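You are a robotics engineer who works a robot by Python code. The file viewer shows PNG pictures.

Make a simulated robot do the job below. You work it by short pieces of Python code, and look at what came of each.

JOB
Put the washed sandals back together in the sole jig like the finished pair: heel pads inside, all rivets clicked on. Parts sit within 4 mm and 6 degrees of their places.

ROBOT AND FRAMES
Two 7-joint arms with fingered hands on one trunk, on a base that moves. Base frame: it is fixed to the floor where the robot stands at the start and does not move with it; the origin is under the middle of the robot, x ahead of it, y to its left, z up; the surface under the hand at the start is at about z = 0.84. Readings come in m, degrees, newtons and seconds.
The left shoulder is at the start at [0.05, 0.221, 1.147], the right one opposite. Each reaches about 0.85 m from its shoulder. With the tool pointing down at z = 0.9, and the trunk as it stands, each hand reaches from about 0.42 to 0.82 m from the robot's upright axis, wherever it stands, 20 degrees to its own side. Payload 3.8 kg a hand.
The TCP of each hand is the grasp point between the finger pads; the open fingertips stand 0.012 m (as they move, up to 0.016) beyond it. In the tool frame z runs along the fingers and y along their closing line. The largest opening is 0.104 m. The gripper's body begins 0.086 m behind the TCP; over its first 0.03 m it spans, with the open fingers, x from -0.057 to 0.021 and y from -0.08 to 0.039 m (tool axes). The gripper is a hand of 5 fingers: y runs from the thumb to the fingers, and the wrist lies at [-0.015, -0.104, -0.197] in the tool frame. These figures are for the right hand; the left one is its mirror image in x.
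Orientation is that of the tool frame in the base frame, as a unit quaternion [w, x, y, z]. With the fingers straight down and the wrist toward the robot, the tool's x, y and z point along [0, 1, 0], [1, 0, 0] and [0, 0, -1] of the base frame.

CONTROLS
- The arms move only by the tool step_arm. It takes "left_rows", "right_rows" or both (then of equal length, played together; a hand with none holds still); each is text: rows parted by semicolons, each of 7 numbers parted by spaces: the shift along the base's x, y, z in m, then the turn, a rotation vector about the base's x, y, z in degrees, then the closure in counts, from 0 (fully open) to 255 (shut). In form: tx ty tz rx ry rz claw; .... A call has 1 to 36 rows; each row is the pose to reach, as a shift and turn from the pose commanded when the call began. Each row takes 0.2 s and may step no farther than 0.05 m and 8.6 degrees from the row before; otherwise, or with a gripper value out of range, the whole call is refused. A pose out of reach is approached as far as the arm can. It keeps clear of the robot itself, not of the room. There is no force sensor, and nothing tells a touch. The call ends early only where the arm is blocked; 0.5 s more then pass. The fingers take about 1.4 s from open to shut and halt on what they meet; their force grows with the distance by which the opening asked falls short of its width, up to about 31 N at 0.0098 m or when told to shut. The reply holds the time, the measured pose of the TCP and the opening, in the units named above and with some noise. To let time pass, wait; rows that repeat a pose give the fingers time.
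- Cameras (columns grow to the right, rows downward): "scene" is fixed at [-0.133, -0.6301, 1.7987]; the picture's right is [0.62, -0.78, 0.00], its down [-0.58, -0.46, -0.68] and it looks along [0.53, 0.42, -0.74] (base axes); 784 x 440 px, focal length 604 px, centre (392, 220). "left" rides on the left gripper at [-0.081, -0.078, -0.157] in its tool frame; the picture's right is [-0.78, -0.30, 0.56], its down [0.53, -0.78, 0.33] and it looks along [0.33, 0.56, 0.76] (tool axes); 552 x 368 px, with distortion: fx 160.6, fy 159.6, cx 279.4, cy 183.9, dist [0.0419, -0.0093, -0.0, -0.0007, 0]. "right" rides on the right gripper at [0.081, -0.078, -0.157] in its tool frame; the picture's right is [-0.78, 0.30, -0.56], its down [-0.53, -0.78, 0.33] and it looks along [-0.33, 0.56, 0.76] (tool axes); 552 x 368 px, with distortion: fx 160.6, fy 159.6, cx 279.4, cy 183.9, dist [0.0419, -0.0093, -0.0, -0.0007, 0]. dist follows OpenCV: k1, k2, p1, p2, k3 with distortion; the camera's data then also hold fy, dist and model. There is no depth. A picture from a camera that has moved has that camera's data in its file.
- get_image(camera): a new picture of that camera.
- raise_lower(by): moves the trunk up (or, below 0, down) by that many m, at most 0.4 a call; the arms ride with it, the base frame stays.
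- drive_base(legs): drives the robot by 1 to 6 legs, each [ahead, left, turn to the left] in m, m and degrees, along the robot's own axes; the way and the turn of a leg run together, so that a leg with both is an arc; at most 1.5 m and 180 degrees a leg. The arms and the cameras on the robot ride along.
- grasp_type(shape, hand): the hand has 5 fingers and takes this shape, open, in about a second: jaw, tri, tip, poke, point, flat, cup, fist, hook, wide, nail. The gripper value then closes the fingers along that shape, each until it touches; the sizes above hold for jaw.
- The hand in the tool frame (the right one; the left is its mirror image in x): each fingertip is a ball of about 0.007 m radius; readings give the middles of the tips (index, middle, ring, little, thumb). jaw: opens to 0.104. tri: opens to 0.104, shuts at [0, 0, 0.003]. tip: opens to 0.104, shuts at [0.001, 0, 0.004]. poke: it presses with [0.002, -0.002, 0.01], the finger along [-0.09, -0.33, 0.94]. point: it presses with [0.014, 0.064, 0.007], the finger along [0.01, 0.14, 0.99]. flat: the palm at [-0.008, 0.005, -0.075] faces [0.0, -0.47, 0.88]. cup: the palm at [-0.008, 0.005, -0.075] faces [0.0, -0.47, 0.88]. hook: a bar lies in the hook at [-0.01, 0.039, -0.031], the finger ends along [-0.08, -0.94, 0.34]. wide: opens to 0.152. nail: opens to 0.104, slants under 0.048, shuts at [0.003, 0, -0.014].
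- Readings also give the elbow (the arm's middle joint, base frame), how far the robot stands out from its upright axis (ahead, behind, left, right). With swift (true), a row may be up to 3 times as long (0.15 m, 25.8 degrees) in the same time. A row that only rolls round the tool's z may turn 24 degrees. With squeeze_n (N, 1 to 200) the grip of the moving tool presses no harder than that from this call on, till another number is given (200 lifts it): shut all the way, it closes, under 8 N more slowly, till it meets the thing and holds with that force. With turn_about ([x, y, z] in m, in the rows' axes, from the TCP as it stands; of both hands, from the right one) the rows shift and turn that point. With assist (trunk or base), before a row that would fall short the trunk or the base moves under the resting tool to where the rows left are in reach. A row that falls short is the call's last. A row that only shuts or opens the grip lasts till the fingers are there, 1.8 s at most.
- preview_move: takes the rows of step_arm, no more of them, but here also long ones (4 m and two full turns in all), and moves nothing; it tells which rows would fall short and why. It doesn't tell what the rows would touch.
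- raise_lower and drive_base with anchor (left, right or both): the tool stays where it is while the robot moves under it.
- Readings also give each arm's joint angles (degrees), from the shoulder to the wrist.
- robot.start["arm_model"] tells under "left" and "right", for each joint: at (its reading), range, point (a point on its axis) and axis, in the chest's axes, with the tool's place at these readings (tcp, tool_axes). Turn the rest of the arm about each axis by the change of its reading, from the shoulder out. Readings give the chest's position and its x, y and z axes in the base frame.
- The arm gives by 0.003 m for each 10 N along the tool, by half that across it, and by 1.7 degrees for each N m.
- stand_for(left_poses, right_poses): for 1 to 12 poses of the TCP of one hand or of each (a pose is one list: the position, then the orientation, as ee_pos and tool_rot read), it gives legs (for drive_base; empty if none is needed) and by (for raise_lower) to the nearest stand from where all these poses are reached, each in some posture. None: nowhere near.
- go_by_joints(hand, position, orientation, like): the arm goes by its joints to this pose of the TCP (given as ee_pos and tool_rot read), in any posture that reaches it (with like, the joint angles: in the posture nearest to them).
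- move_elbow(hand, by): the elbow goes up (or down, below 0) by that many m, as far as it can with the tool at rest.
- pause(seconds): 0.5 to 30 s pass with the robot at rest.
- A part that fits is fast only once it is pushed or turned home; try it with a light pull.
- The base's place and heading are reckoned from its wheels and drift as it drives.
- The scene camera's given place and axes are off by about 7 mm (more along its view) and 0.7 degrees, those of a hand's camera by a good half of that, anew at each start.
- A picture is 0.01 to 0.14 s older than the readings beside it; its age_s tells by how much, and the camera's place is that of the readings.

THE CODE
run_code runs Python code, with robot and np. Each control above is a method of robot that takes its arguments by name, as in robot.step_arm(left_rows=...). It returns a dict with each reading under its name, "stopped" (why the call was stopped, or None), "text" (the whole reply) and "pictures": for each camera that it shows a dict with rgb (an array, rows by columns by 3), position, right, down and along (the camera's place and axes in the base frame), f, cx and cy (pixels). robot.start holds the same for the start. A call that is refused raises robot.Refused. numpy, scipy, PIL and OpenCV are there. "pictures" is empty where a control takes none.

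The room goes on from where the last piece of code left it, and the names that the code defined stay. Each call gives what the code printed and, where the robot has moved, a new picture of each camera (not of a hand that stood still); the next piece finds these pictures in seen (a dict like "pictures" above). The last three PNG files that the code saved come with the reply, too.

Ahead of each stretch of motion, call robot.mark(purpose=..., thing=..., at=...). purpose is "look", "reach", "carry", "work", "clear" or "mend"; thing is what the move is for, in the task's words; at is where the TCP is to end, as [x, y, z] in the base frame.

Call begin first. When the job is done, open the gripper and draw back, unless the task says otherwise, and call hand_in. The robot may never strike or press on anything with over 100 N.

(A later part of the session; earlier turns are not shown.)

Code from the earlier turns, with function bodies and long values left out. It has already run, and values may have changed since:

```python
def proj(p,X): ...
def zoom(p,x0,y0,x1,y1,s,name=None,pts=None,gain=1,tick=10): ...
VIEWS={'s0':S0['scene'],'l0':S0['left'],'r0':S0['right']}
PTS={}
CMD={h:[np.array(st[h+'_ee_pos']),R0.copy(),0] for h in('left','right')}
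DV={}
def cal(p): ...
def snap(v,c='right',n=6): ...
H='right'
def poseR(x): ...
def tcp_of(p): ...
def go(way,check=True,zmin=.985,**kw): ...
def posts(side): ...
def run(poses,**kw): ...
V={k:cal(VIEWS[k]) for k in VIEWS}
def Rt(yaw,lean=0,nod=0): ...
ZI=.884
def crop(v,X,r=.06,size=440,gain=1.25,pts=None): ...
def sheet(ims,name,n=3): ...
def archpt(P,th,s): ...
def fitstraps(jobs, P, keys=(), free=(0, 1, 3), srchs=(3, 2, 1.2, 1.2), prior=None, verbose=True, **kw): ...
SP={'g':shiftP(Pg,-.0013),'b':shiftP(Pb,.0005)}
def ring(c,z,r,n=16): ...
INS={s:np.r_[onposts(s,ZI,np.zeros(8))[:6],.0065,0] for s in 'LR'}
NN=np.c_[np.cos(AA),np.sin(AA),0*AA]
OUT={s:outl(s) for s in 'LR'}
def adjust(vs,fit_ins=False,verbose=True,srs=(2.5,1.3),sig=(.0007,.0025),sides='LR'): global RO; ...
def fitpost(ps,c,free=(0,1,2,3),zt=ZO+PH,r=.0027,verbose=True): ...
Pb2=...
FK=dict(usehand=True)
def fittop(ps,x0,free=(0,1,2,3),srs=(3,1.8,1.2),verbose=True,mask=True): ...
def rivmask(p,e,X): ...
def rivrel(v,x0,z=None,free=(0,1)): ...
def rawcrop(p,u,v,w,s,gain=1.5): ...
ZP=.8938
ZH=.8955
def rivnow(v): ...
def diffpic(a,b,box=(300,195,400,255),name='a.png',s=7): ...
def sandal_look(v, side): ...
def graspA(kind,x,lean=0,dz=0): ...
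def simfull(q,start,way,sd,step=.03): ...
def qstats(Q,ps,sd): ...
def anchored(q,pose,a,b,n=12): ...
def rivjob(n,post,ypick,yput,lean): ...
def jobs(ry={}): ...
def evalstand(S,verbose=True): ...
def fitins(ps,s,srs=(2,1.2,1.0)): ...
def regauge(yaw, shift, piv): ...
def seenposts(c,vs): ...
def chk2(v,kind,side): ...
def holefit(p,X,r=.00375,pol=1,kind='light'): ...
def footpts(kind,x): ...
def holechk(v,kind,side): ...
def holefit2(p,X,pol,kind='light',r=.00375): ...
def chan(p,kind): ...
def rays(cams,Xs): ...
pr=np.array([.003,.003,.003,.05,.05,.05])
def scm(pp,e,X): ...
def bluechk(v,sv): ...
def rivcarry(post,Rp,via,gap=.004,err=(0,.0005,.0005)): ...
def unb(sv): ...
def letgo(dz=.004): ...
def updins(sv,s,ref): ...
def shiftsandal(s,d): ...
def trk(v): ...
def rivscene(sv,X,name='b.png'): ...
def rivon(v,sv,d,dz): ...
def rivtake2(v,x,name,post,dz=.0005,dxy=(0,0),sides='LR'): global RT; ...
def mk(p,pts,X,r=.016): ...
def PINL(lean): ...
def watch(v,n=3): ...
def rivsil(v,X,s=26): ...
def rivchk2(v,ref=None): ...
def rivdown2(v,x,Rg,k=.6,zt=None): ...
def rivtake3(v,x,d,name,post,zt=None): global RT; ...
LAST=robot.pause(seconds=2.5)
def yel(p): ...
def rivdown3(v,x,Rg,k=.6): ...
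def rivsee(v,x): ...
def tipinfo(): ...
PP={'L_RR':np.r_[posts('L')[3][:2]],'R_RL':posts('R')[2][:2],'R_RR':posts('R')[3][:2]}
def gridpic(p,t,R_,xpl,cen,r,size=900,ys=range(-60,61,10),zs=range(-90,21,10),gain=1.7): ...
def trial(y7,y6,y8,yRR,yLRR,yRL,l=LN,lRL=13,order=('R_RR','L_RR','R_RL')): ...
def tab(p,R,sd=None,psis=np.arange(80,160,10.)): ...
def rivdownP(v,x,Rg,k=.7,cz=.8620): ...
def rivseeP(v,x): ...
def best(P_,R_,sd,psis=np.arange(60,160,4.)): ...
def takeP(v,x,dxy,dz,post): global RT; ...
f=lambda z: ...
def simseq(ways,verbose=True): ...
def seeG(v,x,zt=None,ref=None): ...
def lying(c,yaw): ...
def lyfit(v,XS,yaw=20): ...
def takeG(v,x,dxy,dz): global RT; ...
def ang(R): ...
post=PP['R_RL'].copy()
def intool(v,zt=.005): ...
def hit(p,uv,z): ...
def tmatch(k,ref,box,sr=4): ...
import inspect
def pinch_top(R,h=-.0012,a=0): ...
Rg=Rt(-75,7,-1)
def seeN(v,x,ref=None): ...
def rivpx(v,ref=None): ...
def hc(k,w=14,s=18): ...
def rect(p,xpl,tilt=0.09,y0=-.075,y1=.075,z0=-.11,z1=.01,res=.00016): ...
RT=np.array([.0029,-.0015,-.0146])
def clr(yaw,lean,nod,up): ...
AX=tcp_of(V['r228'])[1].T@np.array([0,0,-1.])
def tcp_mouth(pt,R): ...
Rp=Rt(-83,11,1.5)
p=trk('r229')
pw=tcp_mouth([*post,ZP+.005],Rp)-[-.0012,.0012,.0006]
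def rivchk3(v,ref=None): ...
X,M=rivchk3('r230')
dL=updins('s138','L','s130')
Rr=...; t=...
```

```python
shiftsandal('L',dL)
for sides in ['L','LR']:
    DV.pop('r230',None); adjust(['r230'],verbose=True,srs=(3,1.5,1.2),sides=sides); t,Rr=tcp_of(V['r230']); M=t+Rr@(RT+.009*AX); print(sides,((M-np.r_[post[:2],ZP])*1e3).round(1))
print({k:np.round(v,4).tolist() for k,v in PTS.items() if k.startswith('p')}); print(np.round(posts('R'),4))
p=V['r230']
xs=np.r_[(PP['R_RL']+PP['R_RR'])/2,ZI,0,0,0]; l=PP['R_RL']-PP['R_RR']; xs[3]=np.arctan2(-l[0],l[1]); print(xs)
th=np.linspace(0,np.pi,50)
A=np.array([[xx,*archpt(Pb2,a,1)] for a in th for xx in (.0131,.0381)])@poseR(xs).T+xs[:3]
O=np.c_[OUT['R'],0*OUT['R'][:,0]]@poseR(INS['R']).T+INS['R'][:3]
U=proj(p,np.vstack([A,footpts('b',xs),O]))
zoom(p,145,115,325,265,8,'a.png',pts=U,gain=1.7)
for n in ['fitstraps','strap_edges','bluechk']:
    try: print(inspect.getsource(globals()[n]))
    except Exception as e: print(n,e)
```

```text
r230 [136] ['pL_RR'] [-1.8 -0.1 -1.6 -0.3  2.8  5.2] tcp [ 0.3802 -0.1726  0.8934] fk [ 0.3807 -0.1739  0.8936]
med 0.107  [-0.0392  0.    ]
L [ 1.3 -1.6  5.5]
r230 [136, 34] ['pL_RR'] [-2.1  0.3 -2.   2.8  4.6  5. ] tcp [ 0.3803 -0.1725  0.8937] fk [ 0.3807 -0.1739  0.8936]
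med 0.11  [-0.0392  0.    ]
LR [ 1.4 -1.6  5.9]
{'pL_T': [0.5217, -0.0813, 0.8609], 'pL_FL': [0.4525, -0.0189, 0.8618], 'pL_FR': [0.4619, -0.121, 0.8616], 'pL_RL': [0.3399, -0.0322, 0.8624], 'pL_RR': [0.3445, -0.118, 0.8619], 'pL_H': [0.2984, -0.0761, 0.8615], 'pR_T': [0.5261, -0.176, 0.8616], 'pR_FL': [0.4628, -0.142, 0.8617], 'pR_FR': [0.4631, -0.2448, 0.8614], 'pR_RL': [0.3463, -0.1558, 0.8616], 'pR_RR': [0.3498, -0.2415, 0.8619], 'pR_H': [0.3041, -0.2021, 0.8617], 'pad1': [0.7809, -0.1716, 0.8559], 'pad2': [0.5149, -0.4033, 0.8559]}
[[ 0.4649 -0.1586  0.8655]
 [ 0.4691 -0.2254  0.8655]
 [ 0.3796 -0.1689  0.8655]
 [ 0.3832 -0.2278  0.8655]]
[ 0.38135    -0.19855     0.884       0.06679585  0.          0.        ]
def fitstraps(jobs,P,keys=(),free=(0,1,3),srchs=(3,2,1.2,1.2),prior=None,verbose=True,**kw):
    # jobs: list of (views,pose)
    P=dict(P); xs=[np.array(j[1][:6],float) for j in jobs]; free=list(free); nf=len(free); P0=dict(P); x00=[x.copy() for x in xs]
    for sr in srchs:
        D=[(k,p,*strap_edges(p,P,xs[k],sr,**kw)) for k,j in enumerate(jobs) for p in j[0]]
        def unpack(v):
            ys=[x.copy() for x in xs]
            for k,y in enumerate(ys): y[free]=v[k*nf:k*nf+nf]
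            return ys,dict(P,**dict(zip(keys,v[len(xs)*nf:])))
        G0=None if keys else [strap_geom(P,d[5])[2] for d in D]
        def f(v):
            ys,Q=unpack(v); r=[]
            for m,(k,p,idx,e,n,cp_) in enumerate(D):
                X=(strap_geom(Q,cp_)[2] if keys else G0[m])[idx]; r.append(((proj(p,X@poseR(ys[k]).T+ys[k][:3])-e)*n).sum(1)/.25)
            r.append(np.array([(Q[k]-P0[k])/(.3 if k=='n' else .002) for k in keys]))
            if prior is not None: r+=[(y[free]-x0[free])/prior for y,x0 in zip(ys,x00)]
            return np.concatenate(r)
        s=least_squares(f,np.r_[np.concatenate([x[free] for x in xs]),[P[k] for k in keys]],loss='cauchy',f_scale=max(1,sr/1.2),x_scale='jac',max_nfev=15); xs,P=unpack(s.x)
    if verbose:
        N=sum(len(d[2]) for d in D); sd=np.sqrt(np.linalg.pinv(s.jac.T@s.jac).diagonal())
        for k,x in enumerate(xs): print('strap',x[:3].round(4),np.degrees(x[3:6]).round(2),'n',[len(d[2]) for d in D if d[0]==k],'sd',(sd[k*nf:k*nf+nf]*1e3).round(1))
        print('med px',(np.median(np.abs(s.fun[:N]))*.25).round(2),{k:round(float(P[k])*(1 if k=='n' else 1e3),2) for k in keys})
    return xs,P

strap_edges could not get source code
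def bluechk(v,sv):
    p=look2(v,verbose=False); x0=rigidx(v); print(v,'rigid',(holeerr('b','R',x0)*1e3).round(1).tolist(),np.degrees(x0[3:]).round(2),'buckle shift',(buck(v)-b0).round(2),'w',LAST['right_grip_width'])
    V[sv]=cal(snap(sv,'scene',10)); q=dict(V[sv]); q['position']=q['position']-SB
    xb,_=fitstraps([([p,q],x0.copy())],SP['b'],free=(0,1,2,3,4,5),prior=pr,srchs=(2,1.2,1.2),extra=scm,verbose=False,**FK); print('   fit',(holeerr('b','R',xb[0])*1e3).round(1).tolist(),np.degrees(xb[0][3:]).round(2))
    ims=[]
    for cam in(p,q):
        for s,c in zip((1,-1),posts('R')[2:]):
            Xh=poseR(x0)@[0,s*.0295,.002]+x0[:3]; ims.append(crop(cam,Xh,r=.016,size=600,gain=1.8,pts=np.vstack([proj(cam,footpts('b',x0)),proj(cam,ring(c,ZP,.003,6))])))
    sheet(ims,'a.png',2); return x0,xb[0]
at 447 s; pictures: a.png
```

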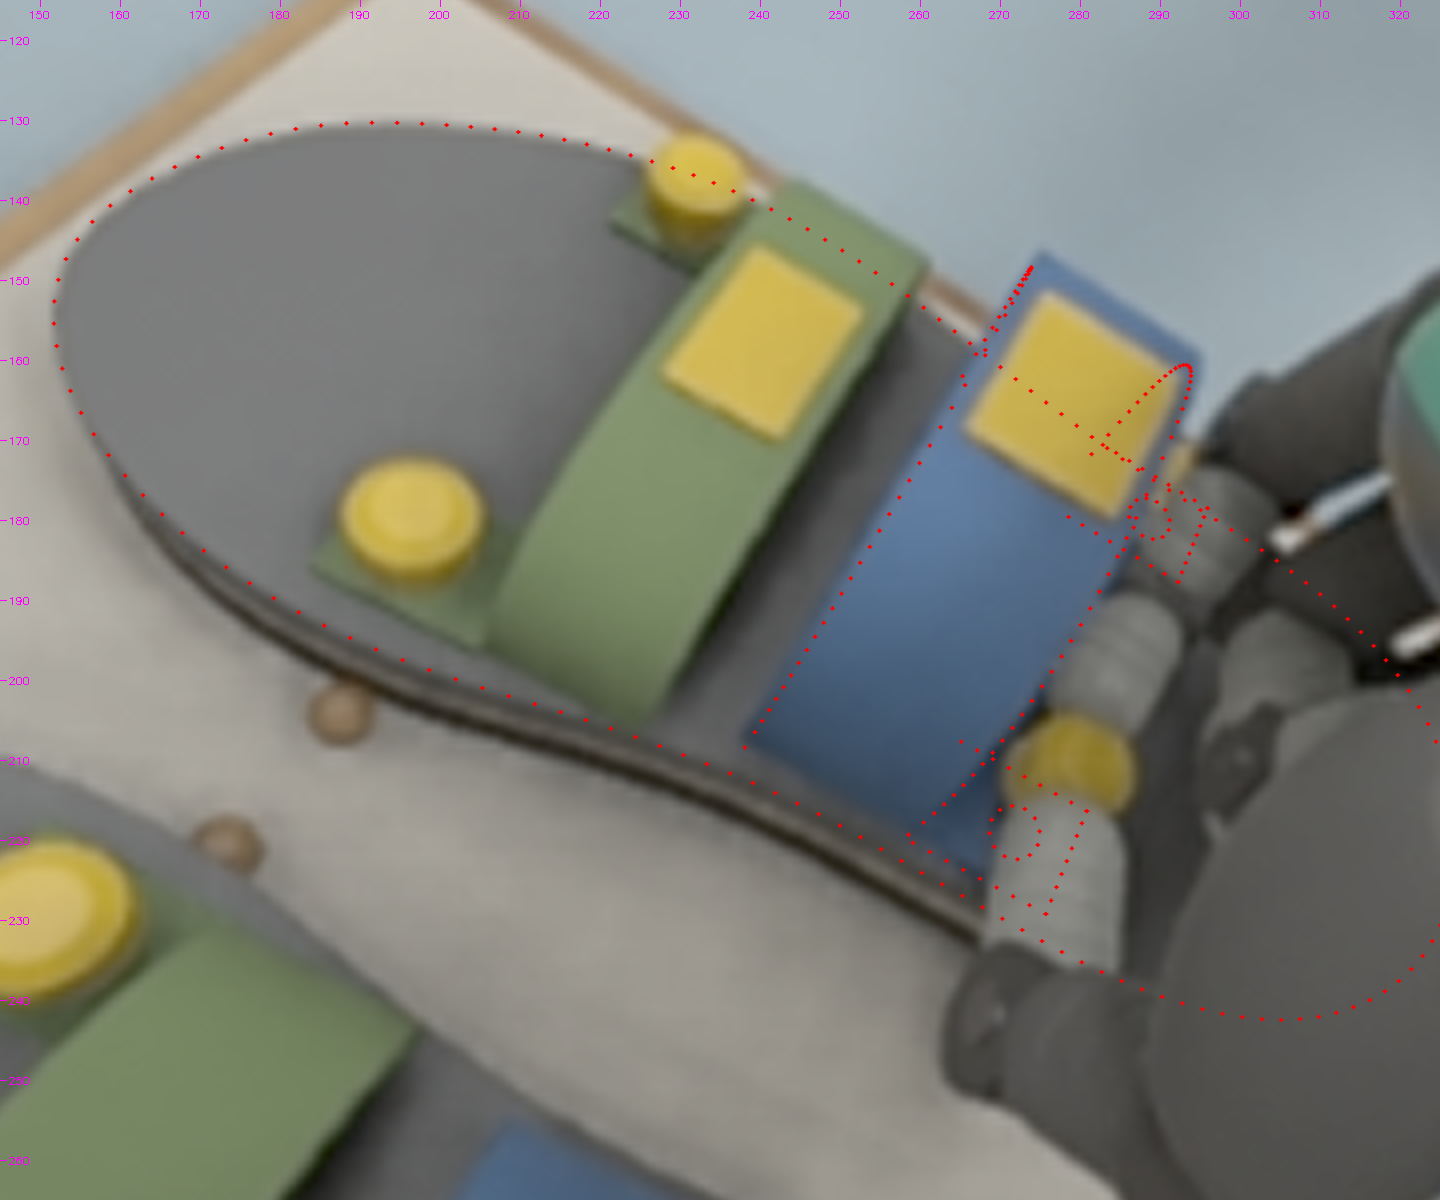

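```python
print(FK, pr if 'pr' in globals() else None)
ks=[k for k in VIEWS if k.startswith('r') and k in V and k[1:].isdigit() and 164<=int(k[1:])<=229]
ims=[]
for k in ks:
    p=V[k]; X=np.r_[post,ZI+.006]; dd=X-p['position']
    if dd@p['along']<.45*np.linalg.norm(dd) or np.linalg.norm(dd)>.3: continue
    u=proj(p,X)
    if not(10<u[0]<542 and 10<u[1]<358): continue
    ims.append(crop(p,X,r=.02,size=300,gain=1.8,pts=np.vstack([proj(p,ring(post,ZP,.0027,6)),proj(p,footpts('b',xs))[::2]])))
print(len(ims)); sheet(ims[:24],'a.png',6)
```

```text
{'usehand': True} [0.003 0.003 0.003 0.05  0.05  0.05 ]
29
at 447 s; pictures: a.png
```

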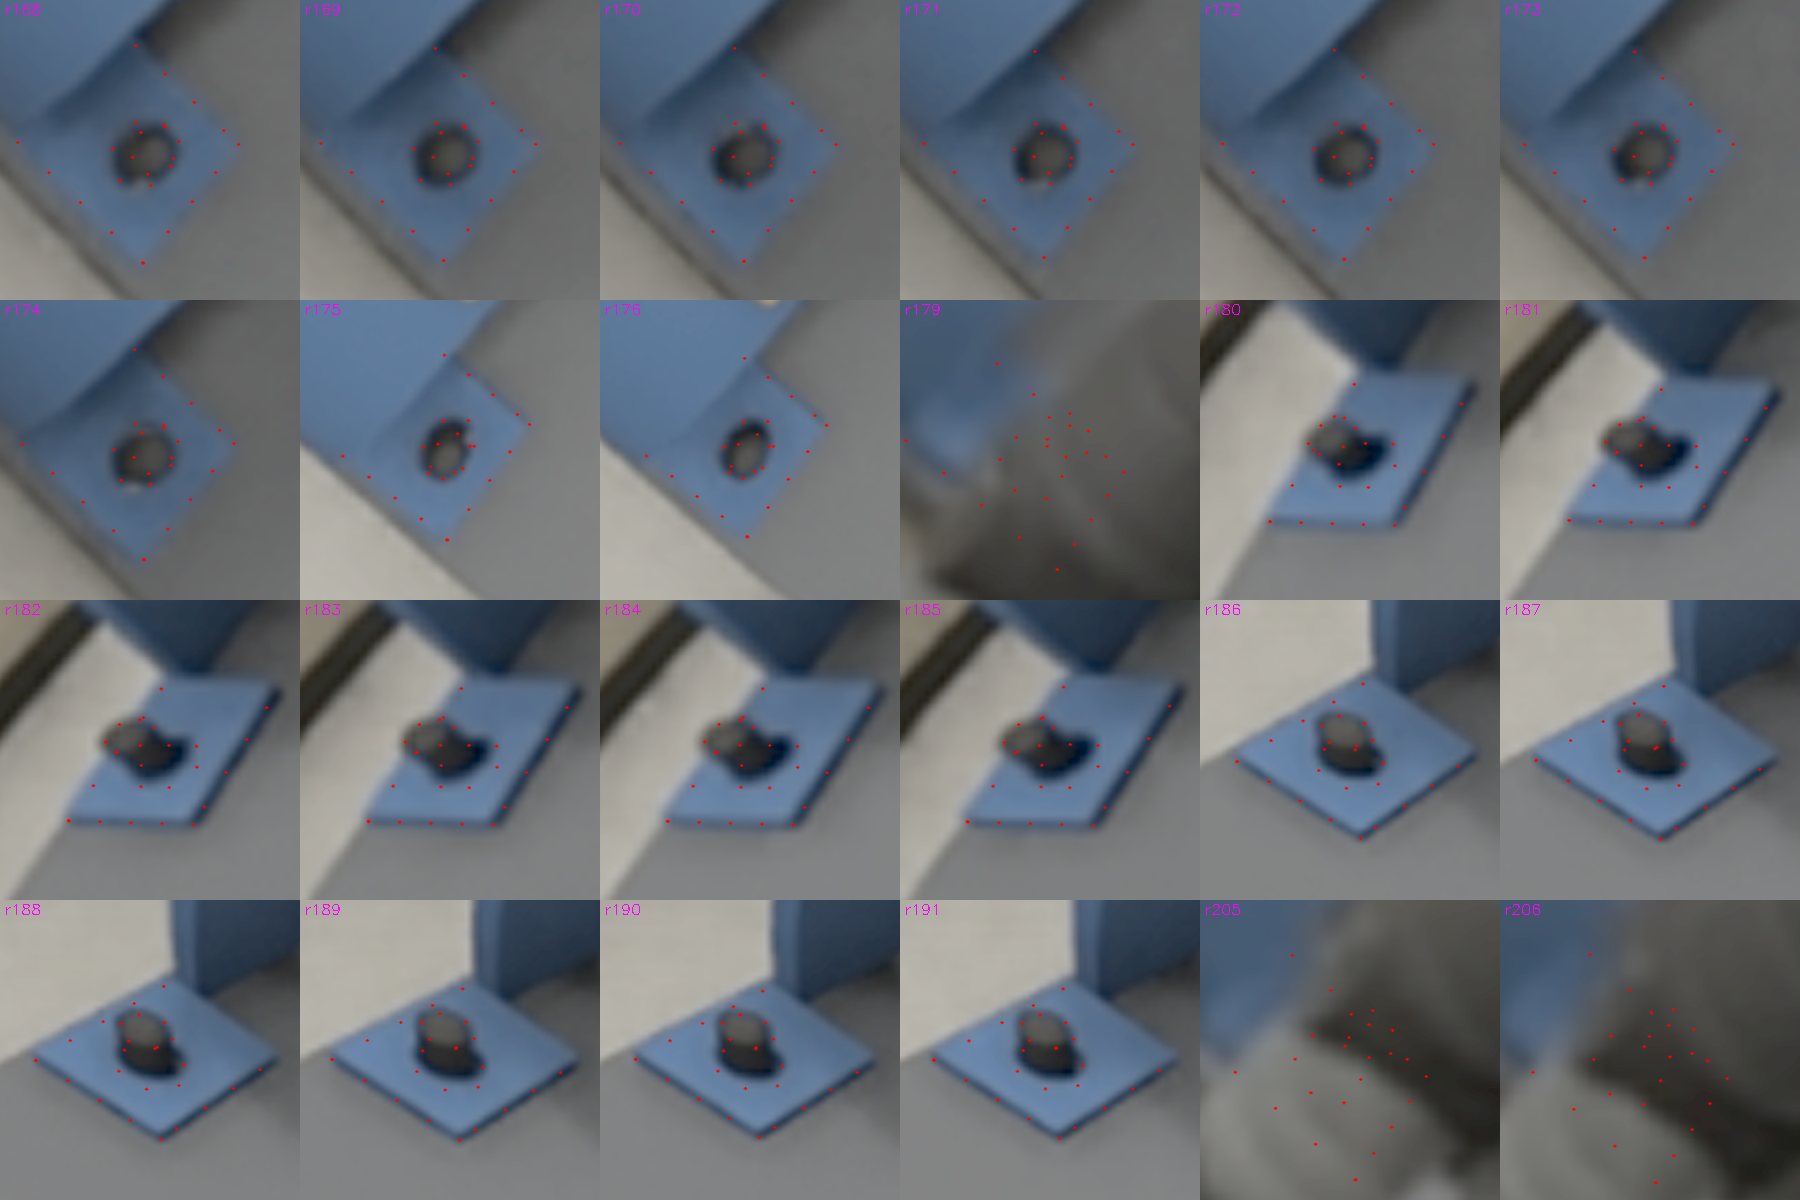

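```python
old=[V[k] for k in ['r174','r175','r181','r187','r191']]
xp=fitpost(old,post,free=(0,1),zt=ZP)
xo_,Pn=fitstraps([(old,xs.copy())],SP['b'],free=(0,1,2,3,4,5),prior=pr,srchs=(2.5,1.5,1.2),**FK)
for k in ['r174','r175']:
    fitpost([V[k]],post,free=(0,1),zt=ZP); fitstraps([([V[k]],xo_[0].copy())],SP['b'],free=(0,1),srchs=(2.5,1.5,1.2),**FK)
print('now'); xn,_=fitstraps([([V['r230']],xo_[0].copy())],SP['b'],free=(0,1),srchs=(2.5,1.5,1.2),**FK)
xn3,_=fitstraps([([V['r230']],xo_[0].copy())],SP['b'],free=(0,1,2,3),prior=np.array([.003,.003,.001,.01]),srchs=(2.5,1.5,1.2),**FK)
for nm,c in zip(['FL','FR'],posts('R')[:2]):
    for k in ['r174','r175','r205','r211','r230']:
        print(nm,k,end=' '); fittop([V[k]],np.r_[c[:2],ZH,.007],free=(0,1))
U=proj(p,np.vstack([np.array([[xx,*archpt(Pb2,a,1)] for a in th for xx in (.0131,.0381)])@poseR(xn[0]).T+xn[0][:3],footpts('b',xn[0])]))
zoom(p,225,135,315,240,10,'a.png',pts=U,gain=1.7)
```

```text
post [ 0.3794 -0.1686  0.8938  0.0027] d [0.  0.8] [13, 15, 15, 15, 15] med 0.29
strap [ 0.3807 -0.1984  0.8868] [ 2.1  -1.31  0.68] n [105, 109, 135, 158, 155] sd [0.1 0.  0.1 1.3 1.5 1.7]
med px 0.42 {}
post [ 0.3788 -0.1687  0.8938  0.0027] d [-0.6  0.7] [15] med 0.1
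strap [ 0.3807 -0.1981  0.8868] [ 2.1  -1.31  0.68] n [109] sd [0.  0.1]
med px 0.32 {}
post [ 0.3793 -0.169   0.8938  0.0027] d [-0.1  0.4] [13] med 0.05
strap [ 0.3814 -0.1982  0.8868] [ 2.1  -1.31  0.68] n [117] sd [0.1 0.1]
med px 0.62 {}
now
strap [ 0.3814 -0.1994  0.8868] [ 2.1  -1.31  0.68] n [114] sd [0.1 0.1]
med px 0.27 {}
strap [ 0.3816 -0.1969  0.8897] [ 2.89 -1.31  0.68] n [134] sd [0.  0.2 0.2 1.7]
med px 0.15 {}
FL r174 top [ 0.4649 -0.158   0.8955  0.007 ] [28] med 0.06
FL r175 top [ 0.4655 -0.1583  0.8955  0.007 ] [28] med 0.05
FL r205 top [ 0.4649 -0.1598  0.8955  0.007 ] [28] med 0.07
FL r211 top [ 0.464  -0.1601  0.8955  0.007 ] [28] med 0.07
FL r230 top [ 0.4651 -0.159   0.8955  0.007 ] [28] med 0.04
FR r174 top [ 0.4698 -0.2257  0.8955  0.007 ] [28] med 0.26
FR r175 top [ 0.4697 -0.2256  0.8955  0.007 ] [28] med 0.08
FR r205 top [ 0.4702 -0.2279  0.8955  0.007 ] [28] med 0.09
FR r211 top [ 0.4687 -0.229   0.8955  0.007 ] [28] med 0.13
FR r230 top [ 0.4703 -0.227   0.8955  0.007 ] [28] med 0.09
Traceback (most recent call last):
  File "code388", line 12, in <module>
    zoom(p,225,135,315,240,10,'a.png',pts=U,gain=1.7)
    ~~~~^^^^^^^^^^^^^^^^^^^^^^^^^^^^^^^^^^^^^^^^^^^^^
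  File "code4", line 17, in zoom
    cv2.circle(o,(int(round((u-x0)*s*16)),int(round((v-y0)*s*16))),24,(255,0,0),-1,cv2.LINE_AA,4)
    ~~~~~~~~~~^^^^^^^^^^^^^^^^^^^^^^^^^^^^^^^^^^^^^^^^^^^^^^^^^^^^^^^^^^^^^^^^^^^^^^^^^^^^^^^^^^^
cv2.error: OpenCV(4.12.0) :-1: error: (-5:Bad argument) in function 'circle'
> Overload resolution failed:
>  - Can't parse 'center'. Sequence item with index 1 has a wrong type
>  - Can't parse 'center'. Sequence item with index 1 has a wrong type
at 447 s; pictures: none, as the robot has not moved
```

```python
post=np.array([.3793,-.1698])
pa,Ra,_=CMD[H]; tg=pa+[-.0012,.0010,-.0038]
r=run([(tg+[0,0,.0015],Ra,255),(tg,Ra,255)]); tipinfo()
X,M=rivchk3('r231','r230')
def relchk(v):
    a,_=fitstraps([([V[v]],xo_[0].copy())],SP['b'],free=(0,1),srchs=(2.5,1.5,1.2),verbose=False,**FK); o=[a[0][:2]-[.3810,-.1981]]
    for c in([.4652,-.1582],[.4697,-.2257]): o.append(fittop([V[v]],np.r_[c,ZH,.007],free=(0,1),verbose=False)[:2]-c)
    pp=np.array([.3790,-.1688])+np.average(o,axis=0,weights=[2,1,.5]); t,Rr=tcp_of(V[v]); M=t+Rr@(RT+.009*AX)
    print('shifts',(np.array(o)*1e3).round(1).tolist(),'post',pp.round(4),'mouth - post',((M-np.r_[pp,ZP])*1e3).round(1)); return M-np.r_[pp,ZP]
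relchk('r230'); e=relchk('r231')
```

```text
t 447.4 stop None pos [ 0.379  -0.172   0.8894] err [ 0.1 -0.9  0.9] rot [ 0.1  -0.13  0.41] w 0.0087 psi 100.2 elbow [0.2448, -0.3971, 1.1509] q [107.1, 46.6, -106.5, 109.9, 73.3, -110.2, 168.3]
w 8.7 gap 11.2 [[3.0, 11.4, -13.6], [2.7, -13.8, -15.1]]
r231 [149, 33] ['pL_RR'] [-0.9  0.4 -2.3  3.6  3.2  4.3] tcp [ 0.3779 -0.1703  0.8903] fk [ 0.379  -0.172   0.8894]
med 0.106  [-0.0392  0.    ]
r231 top - home [-1.5  0.6  9.7] mouth - post top [-0.9  1.   2.4] px [279.29 210.1  116.9 ] w 0.0087
shifts [[0.4, -1.3], [-0.1, -0.8], [0.6, -1.3]] post [ 0.3793 -0.1699] mouth - post [ 1.4 -1.   5.9]
shifts [[0.6, -1.4], [0.1, -0.8], [0.9, -1.3]] post [ 0.3795 -0.17  ] mouth - post [-1.1  1.2  2.4]
at 447 s; pictures: scene, right, a.png
```

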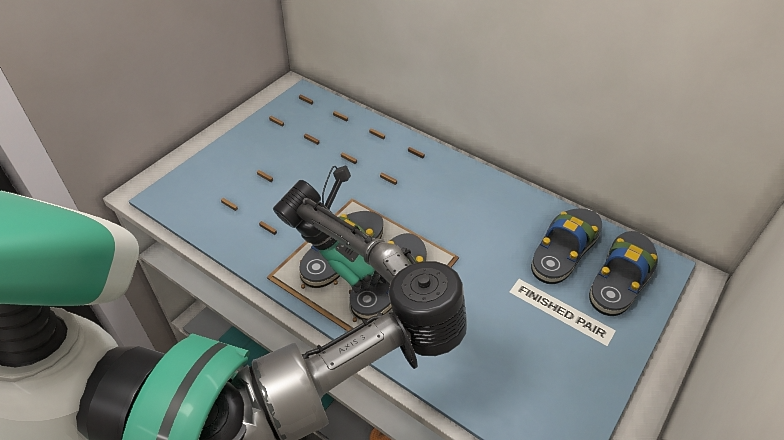

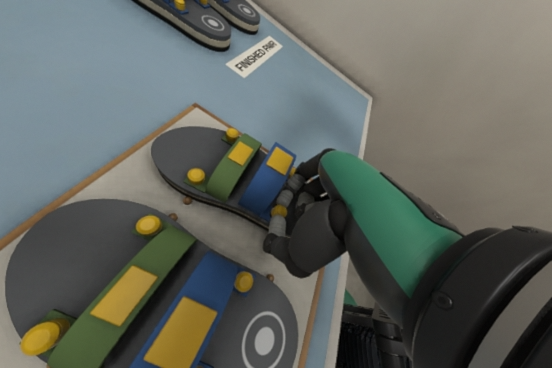

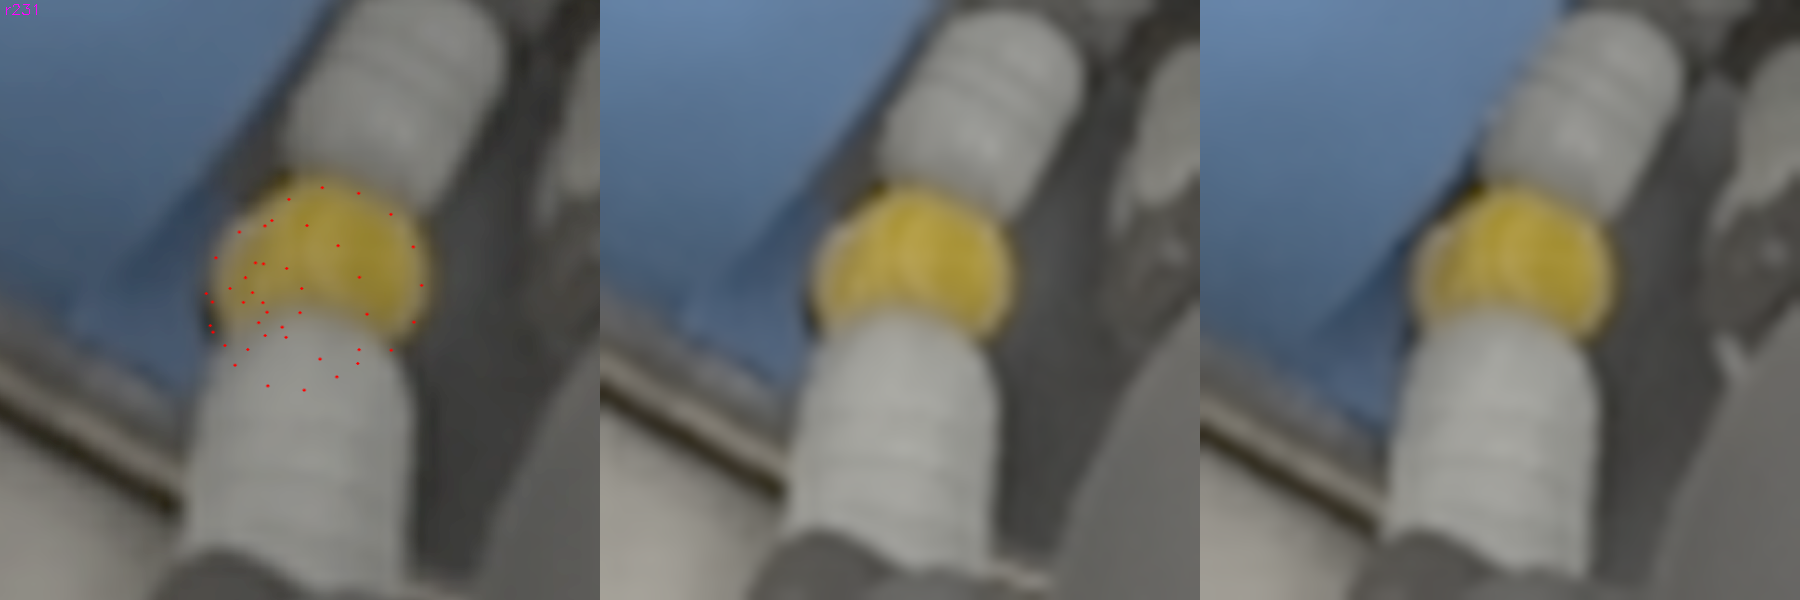

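```python
RT=np.array([.0029,-.0010,-.0146])
pa,Ra,_=CMD[H]; tg=pa+[.0009,-.0006,-.0022]
r=run([(tg+[0,0,.0015],Ra,255),(tg,Ra,255)]); tipinfo()
X,M=rivchk3('r232','r231'); e=relchk('r232')
```

```text
t 448.0 stop None pos [ 0.3785 -0.1734  0.8886] err [-1.3 -1.7  2.3] rot [ 0.22 -0.13  0.42] w 0.0087 psi 100.2 elbow [0.2442, -0.3959, 1.1503] q [107.0, 46.7, -106.6, 109.8, 73.1, -110.1, 168.1]
w 8.7 gap 11.2 [[3.0, 11.4, -13.6], [2.7, -13.8, -15.1]]
r232 [135, 33] ['pL_RR'] [-1.3  0.8 -1.2  1.4  2.5  4.1] tcp [ 0.3788 -0.171   0.8889] fk [ 0.3785 -0.1734  0.8886]
med 0.098  [-0.0392  0.    ]
r232 top - home [-0.5 -0.5  8.3] mouth - post top [ 0.1 -0.1  1.1] px [279.32 210.1  116.7 ] w 0.0087
shifts [[0.5, -1.5], [0.1, -0.9], [0.9, -1.2]] post [ 0.3795 -0.1701] mouth - post [-0.1  0.1  1.1]
at 448 s; pictures: scene, a.png
```

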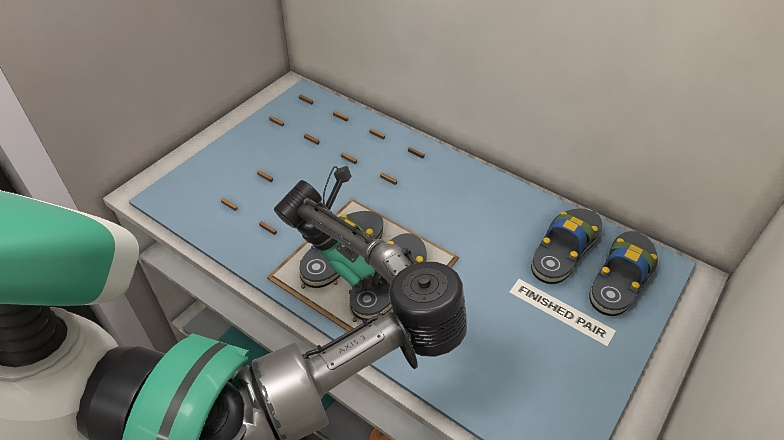

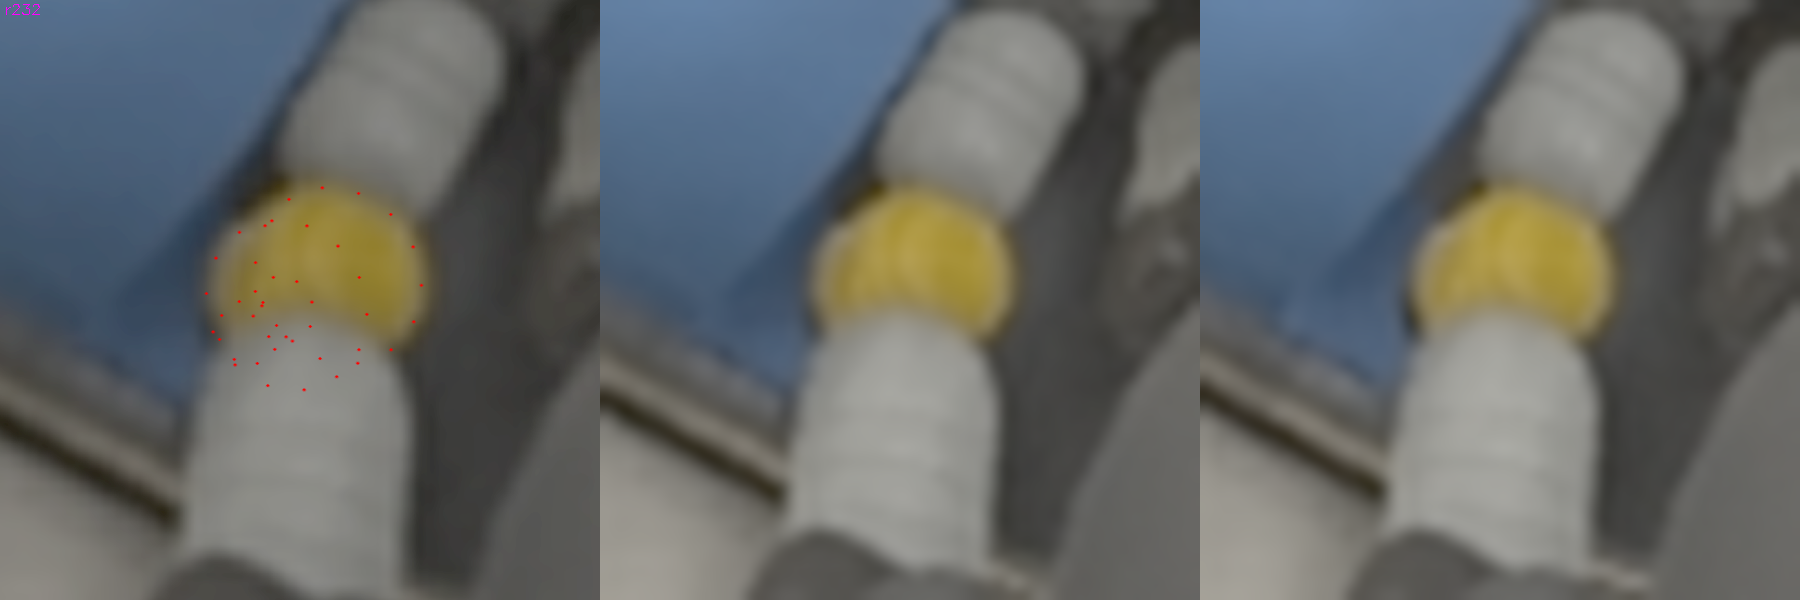

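```python
pa,Ra,_=CMD[H]; tg=pa+[0,0,-.0045]
r=run([(tg+[0,0,.0025],Ra,255),(tg,Ra,255)]); tipinfo()
X,M=rivchk3('r233','r232'); e=relchk('r233')
```

```text
t 448.9 stop None pos [ 0.3789 -0.1717  0.8829] err [-0.9  0.   1.1] rot [ 0.11 -0.25  0.41] w 0.0088 psi 100.3 elbow [0.2458, -0.3933, 1.1497] q [106.5, 46.5, -106.8, 109.6, 72.7, -109.7, 168.4]
w 8.8 gap 10.6 [[3.9, 10.7, -14.0], [2.7, -13.8, -15.1]]
r233 [132, 33] [] [-1.6  0.1 -1.4  1.9  5.   5. ] tcp [ 0.3791 -0.1703  0.8836] fk [ 0.3789 -0.1717  0.8829]
med 0.103  [-0.0392  0.    ]
r233 top - home [-0.3  0.2  3. ] mouth - post top [ 0.3  0.6 -4.2] px [279.42 210.21 122.17] w 0.0088
shifts [[0.5, -1.8], [0.2, -0.9], [0.8, -1.3]] post [ 0.3795 -0.1703] mouth - post [ 0.2  1.1 -4.2]
at 449 s; pictures: scene, right, a.png
```

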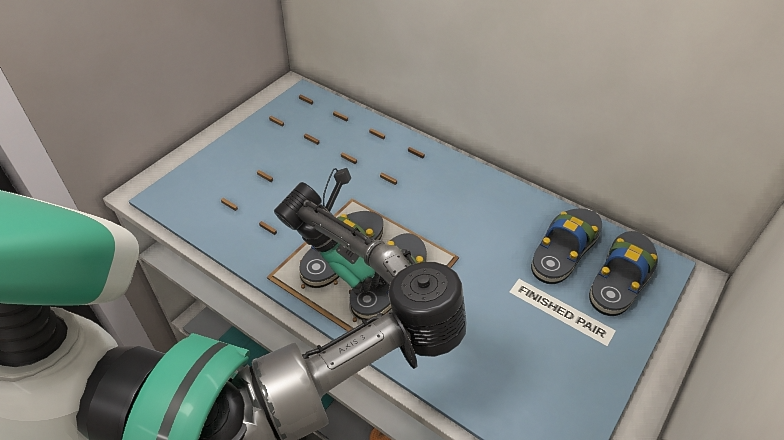

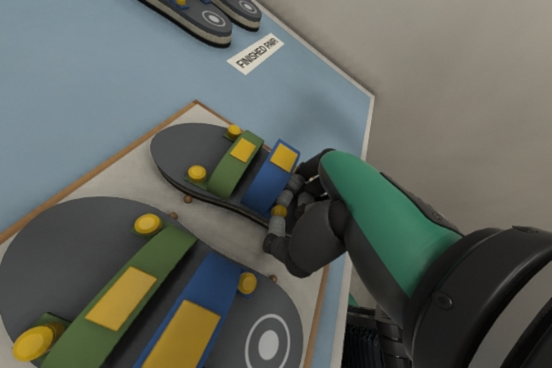

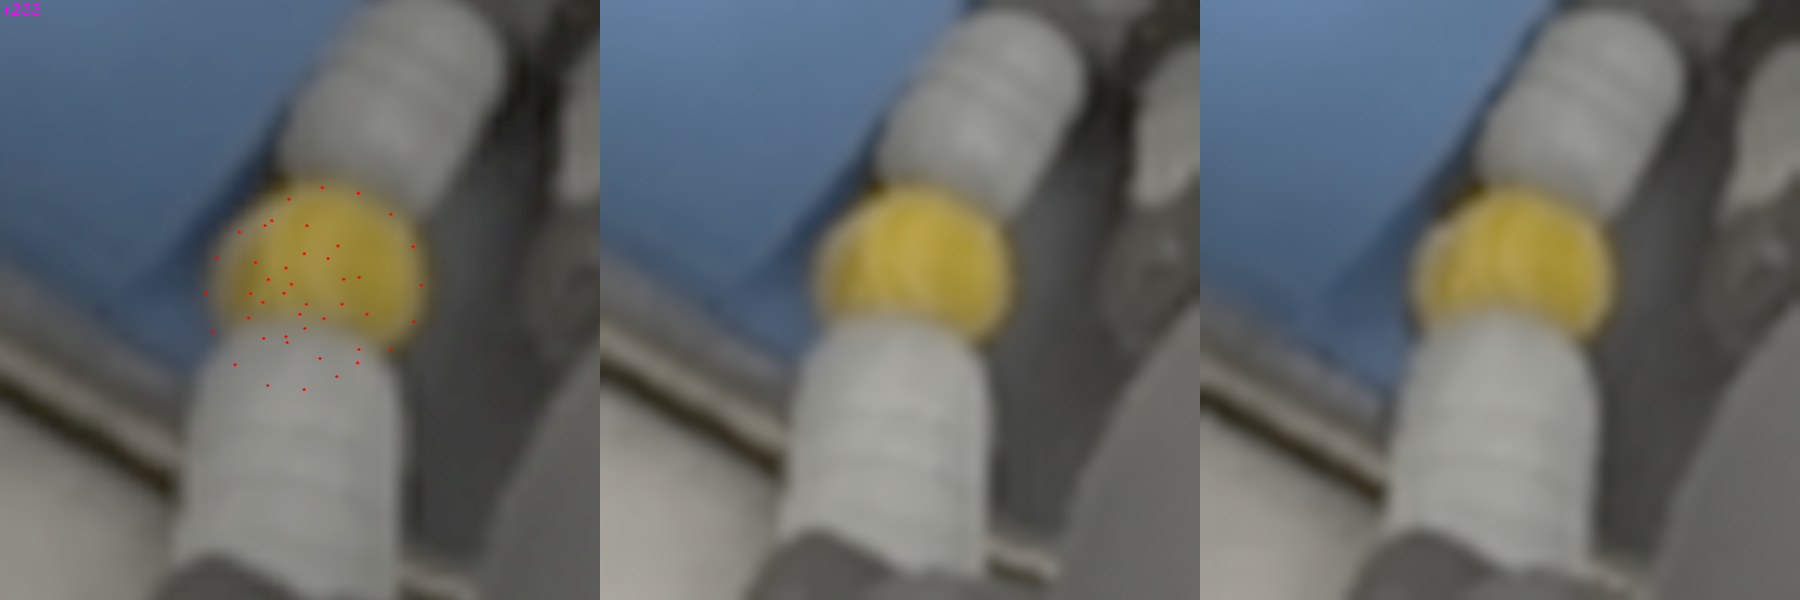

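```python
pa,Ra,_=CMD[H]; tg=pa+[0,-.0004,-.0072]
robot.mark(purpose='work',thing='rivet',at=np.round(pa-[0,0,.003],3).tolist())
r=run([(pa+[0,-.0002,-.002],Ra,255),(pa+[0,-.0004,-.0045],Ra,255),(tg,Ra,255)],squeeze_n=12); tipinfo()
X,M=rivchk3('r234','r233'); e=relchk('r234')
snap('s141','scene',n=10); V['s141']=cal(VIEWS['s141'])
xr=fittop([V['r234']],np.r_[post,ZH,.007],free=(0,1),mask=rivmask)
```

```text
t 450.0 stop None pos [ 0.3799 -0.1717  0.8808] err [0.1 0.4 6.2] rot [ 0.2  -0.25  0.65] w 0.0096 psi 100.3 elbow [0.2483, -0.3965, 1.1455] q [105.9, 46.5, -106.9, 109.5, 72.1, -109.3, 168.5]
w 9.6 gap 9.2 [[4.1, 10.4, -14.5], [3.5, -12.8, -15.9]]
r234 [131, 32] [] [-1.3  0.5 -0.4  2.2  5.2  4.2] tcp [ 0.3791 -0.1702  0.8801] fk [ 0.3799 -0.1717  0.8808]
med 0.109  [-0.0392  0.    ]
r234 top - home [-0.3  0.2 -0.5] mouth - post top [ 0.3  0.7 -7.8] px [280.73 209.31 119.28] w 0.0096
shifts [[0.5, -1.8], [0.2, -0.9], [0.8, -1.2]] post [ 0.3795 -0.1703] mouth - post [ 0.1  1.2 -7.8]
top [ 0.3785 -0.1711  0.8955  0.007 ] [17] med 0.14
at 450 s; pictures: scene, right, a.png
```

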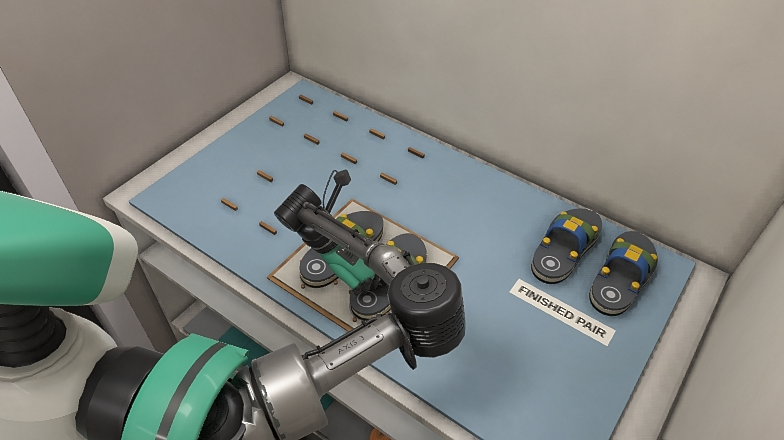

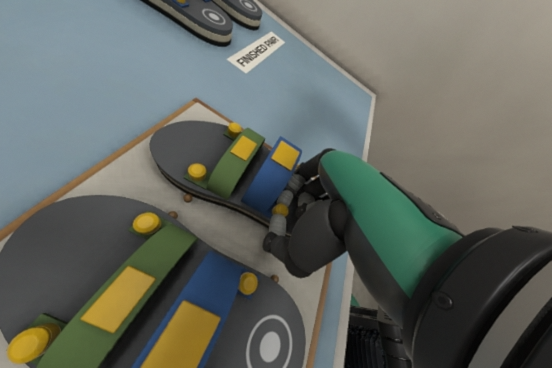

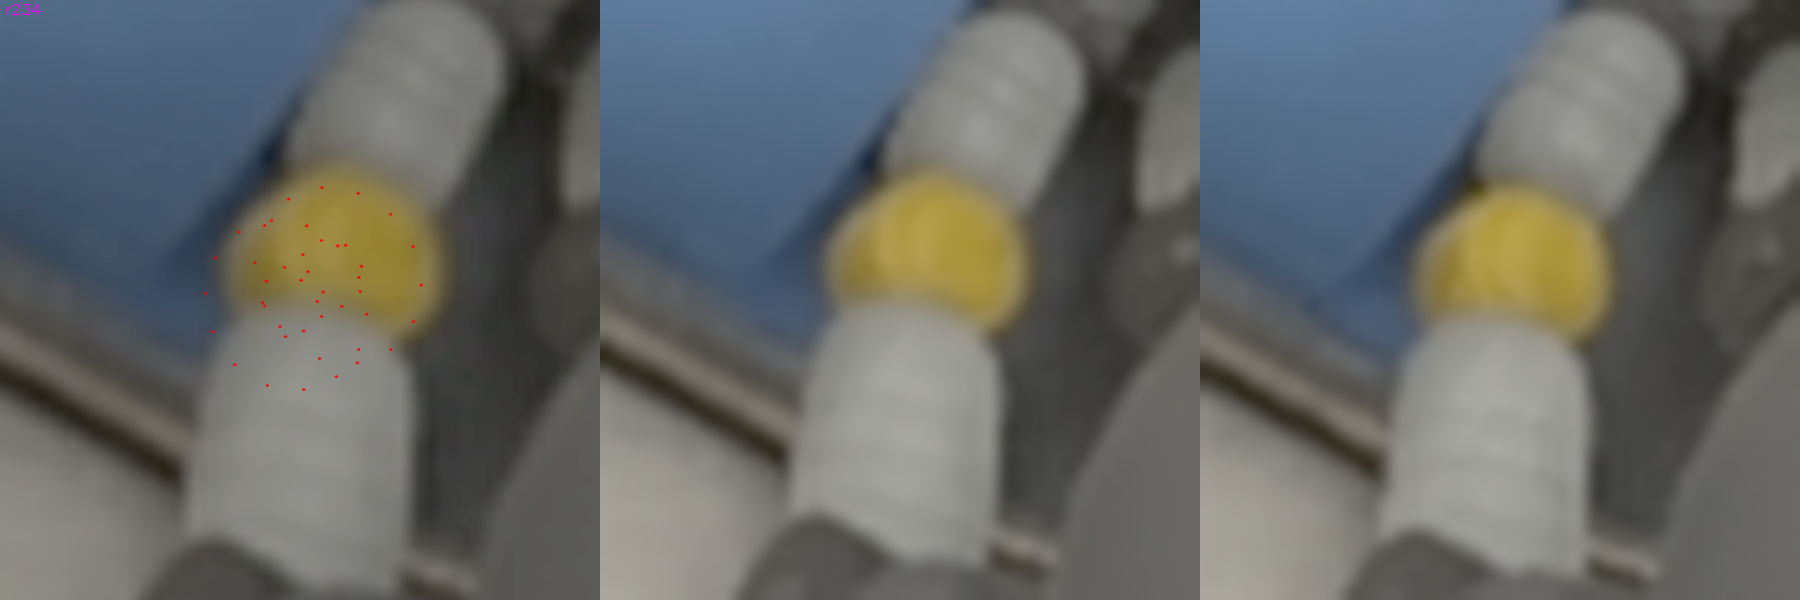

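```python
pa,Ra,_=CMD[H]
r=run([(pa+[0,0,.005],Ra,255),(pa+[0,0,.0102],Ra,255)],squeeze_n=5); tipinfo()
X,M=rivchk3('r235','r234')
snap('s142','scene',n=10); V['s142']=cal(VIEWS['s142'])
diffpic('s141','s142',(335,225,445,330),'b.png')
for v in ['r233','r234','r235']:
    print(v,[ (fittop([V[v]],np.r_[c,ZH,.007],free=(0,1),verbose=False)[:2]*1e3).round(1).tolist() for c in([.4652,-.159],[.4700,-.227])], (fittop([V[v]],np.r_[post,ZH+.002,.007],free=(0,1),mask=rivmask,verbose=False)[:2]*1e3).round(1))
sheet([zoom(V[v],215,130,315,245,6,None,gain=1.8) for v in ['r233','r234','r235']],'c.png',3)
```

```text
t 451.3 stop None pos [ 0.3777 -0.174   0.8851] err [-2.1 -1.9  0.3] rot [ 0.2  -0.13  0.54] w 0.0081 psi 100.0 elbow [0.2442, -0.3975, 1.151] q [106.4, 46.8, -106.4, 109.8, 72.6, -110.0, 168.1]
w 8.1 gap 9.7 [[3.2, 10.2, -14.2], [2.8, -13.5, -14.7]]
r235 [121, 33] ['pL_RR'] [-1.5  0.4 -0.7 -4.   1.3  3.9] tcp [ 0.3788 -0.1718  0.8852] fk [ 0.3777 -0.174   0.8851]
med 0.107  [-0.0392  0.    ]
r235 top - home [-0.5 -1.4  4.6] mouth - post top [ 0.  -0.9 -2.7] px [279.64 210.17 125.02] w 0.0081
r233 [[465.4, -159.1], [470.5, -227.0]] [ 379.  -170.2]
r234 [[465.4, -159.1], [470.5, -226.9]] [ 379.1 -170. ]
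r235 [[465.8, -160.7], [470.0, -227.4]] [ 378.  -172.7]
at 451 s; pictures: scene, right, a.png, b.png, c.png
```

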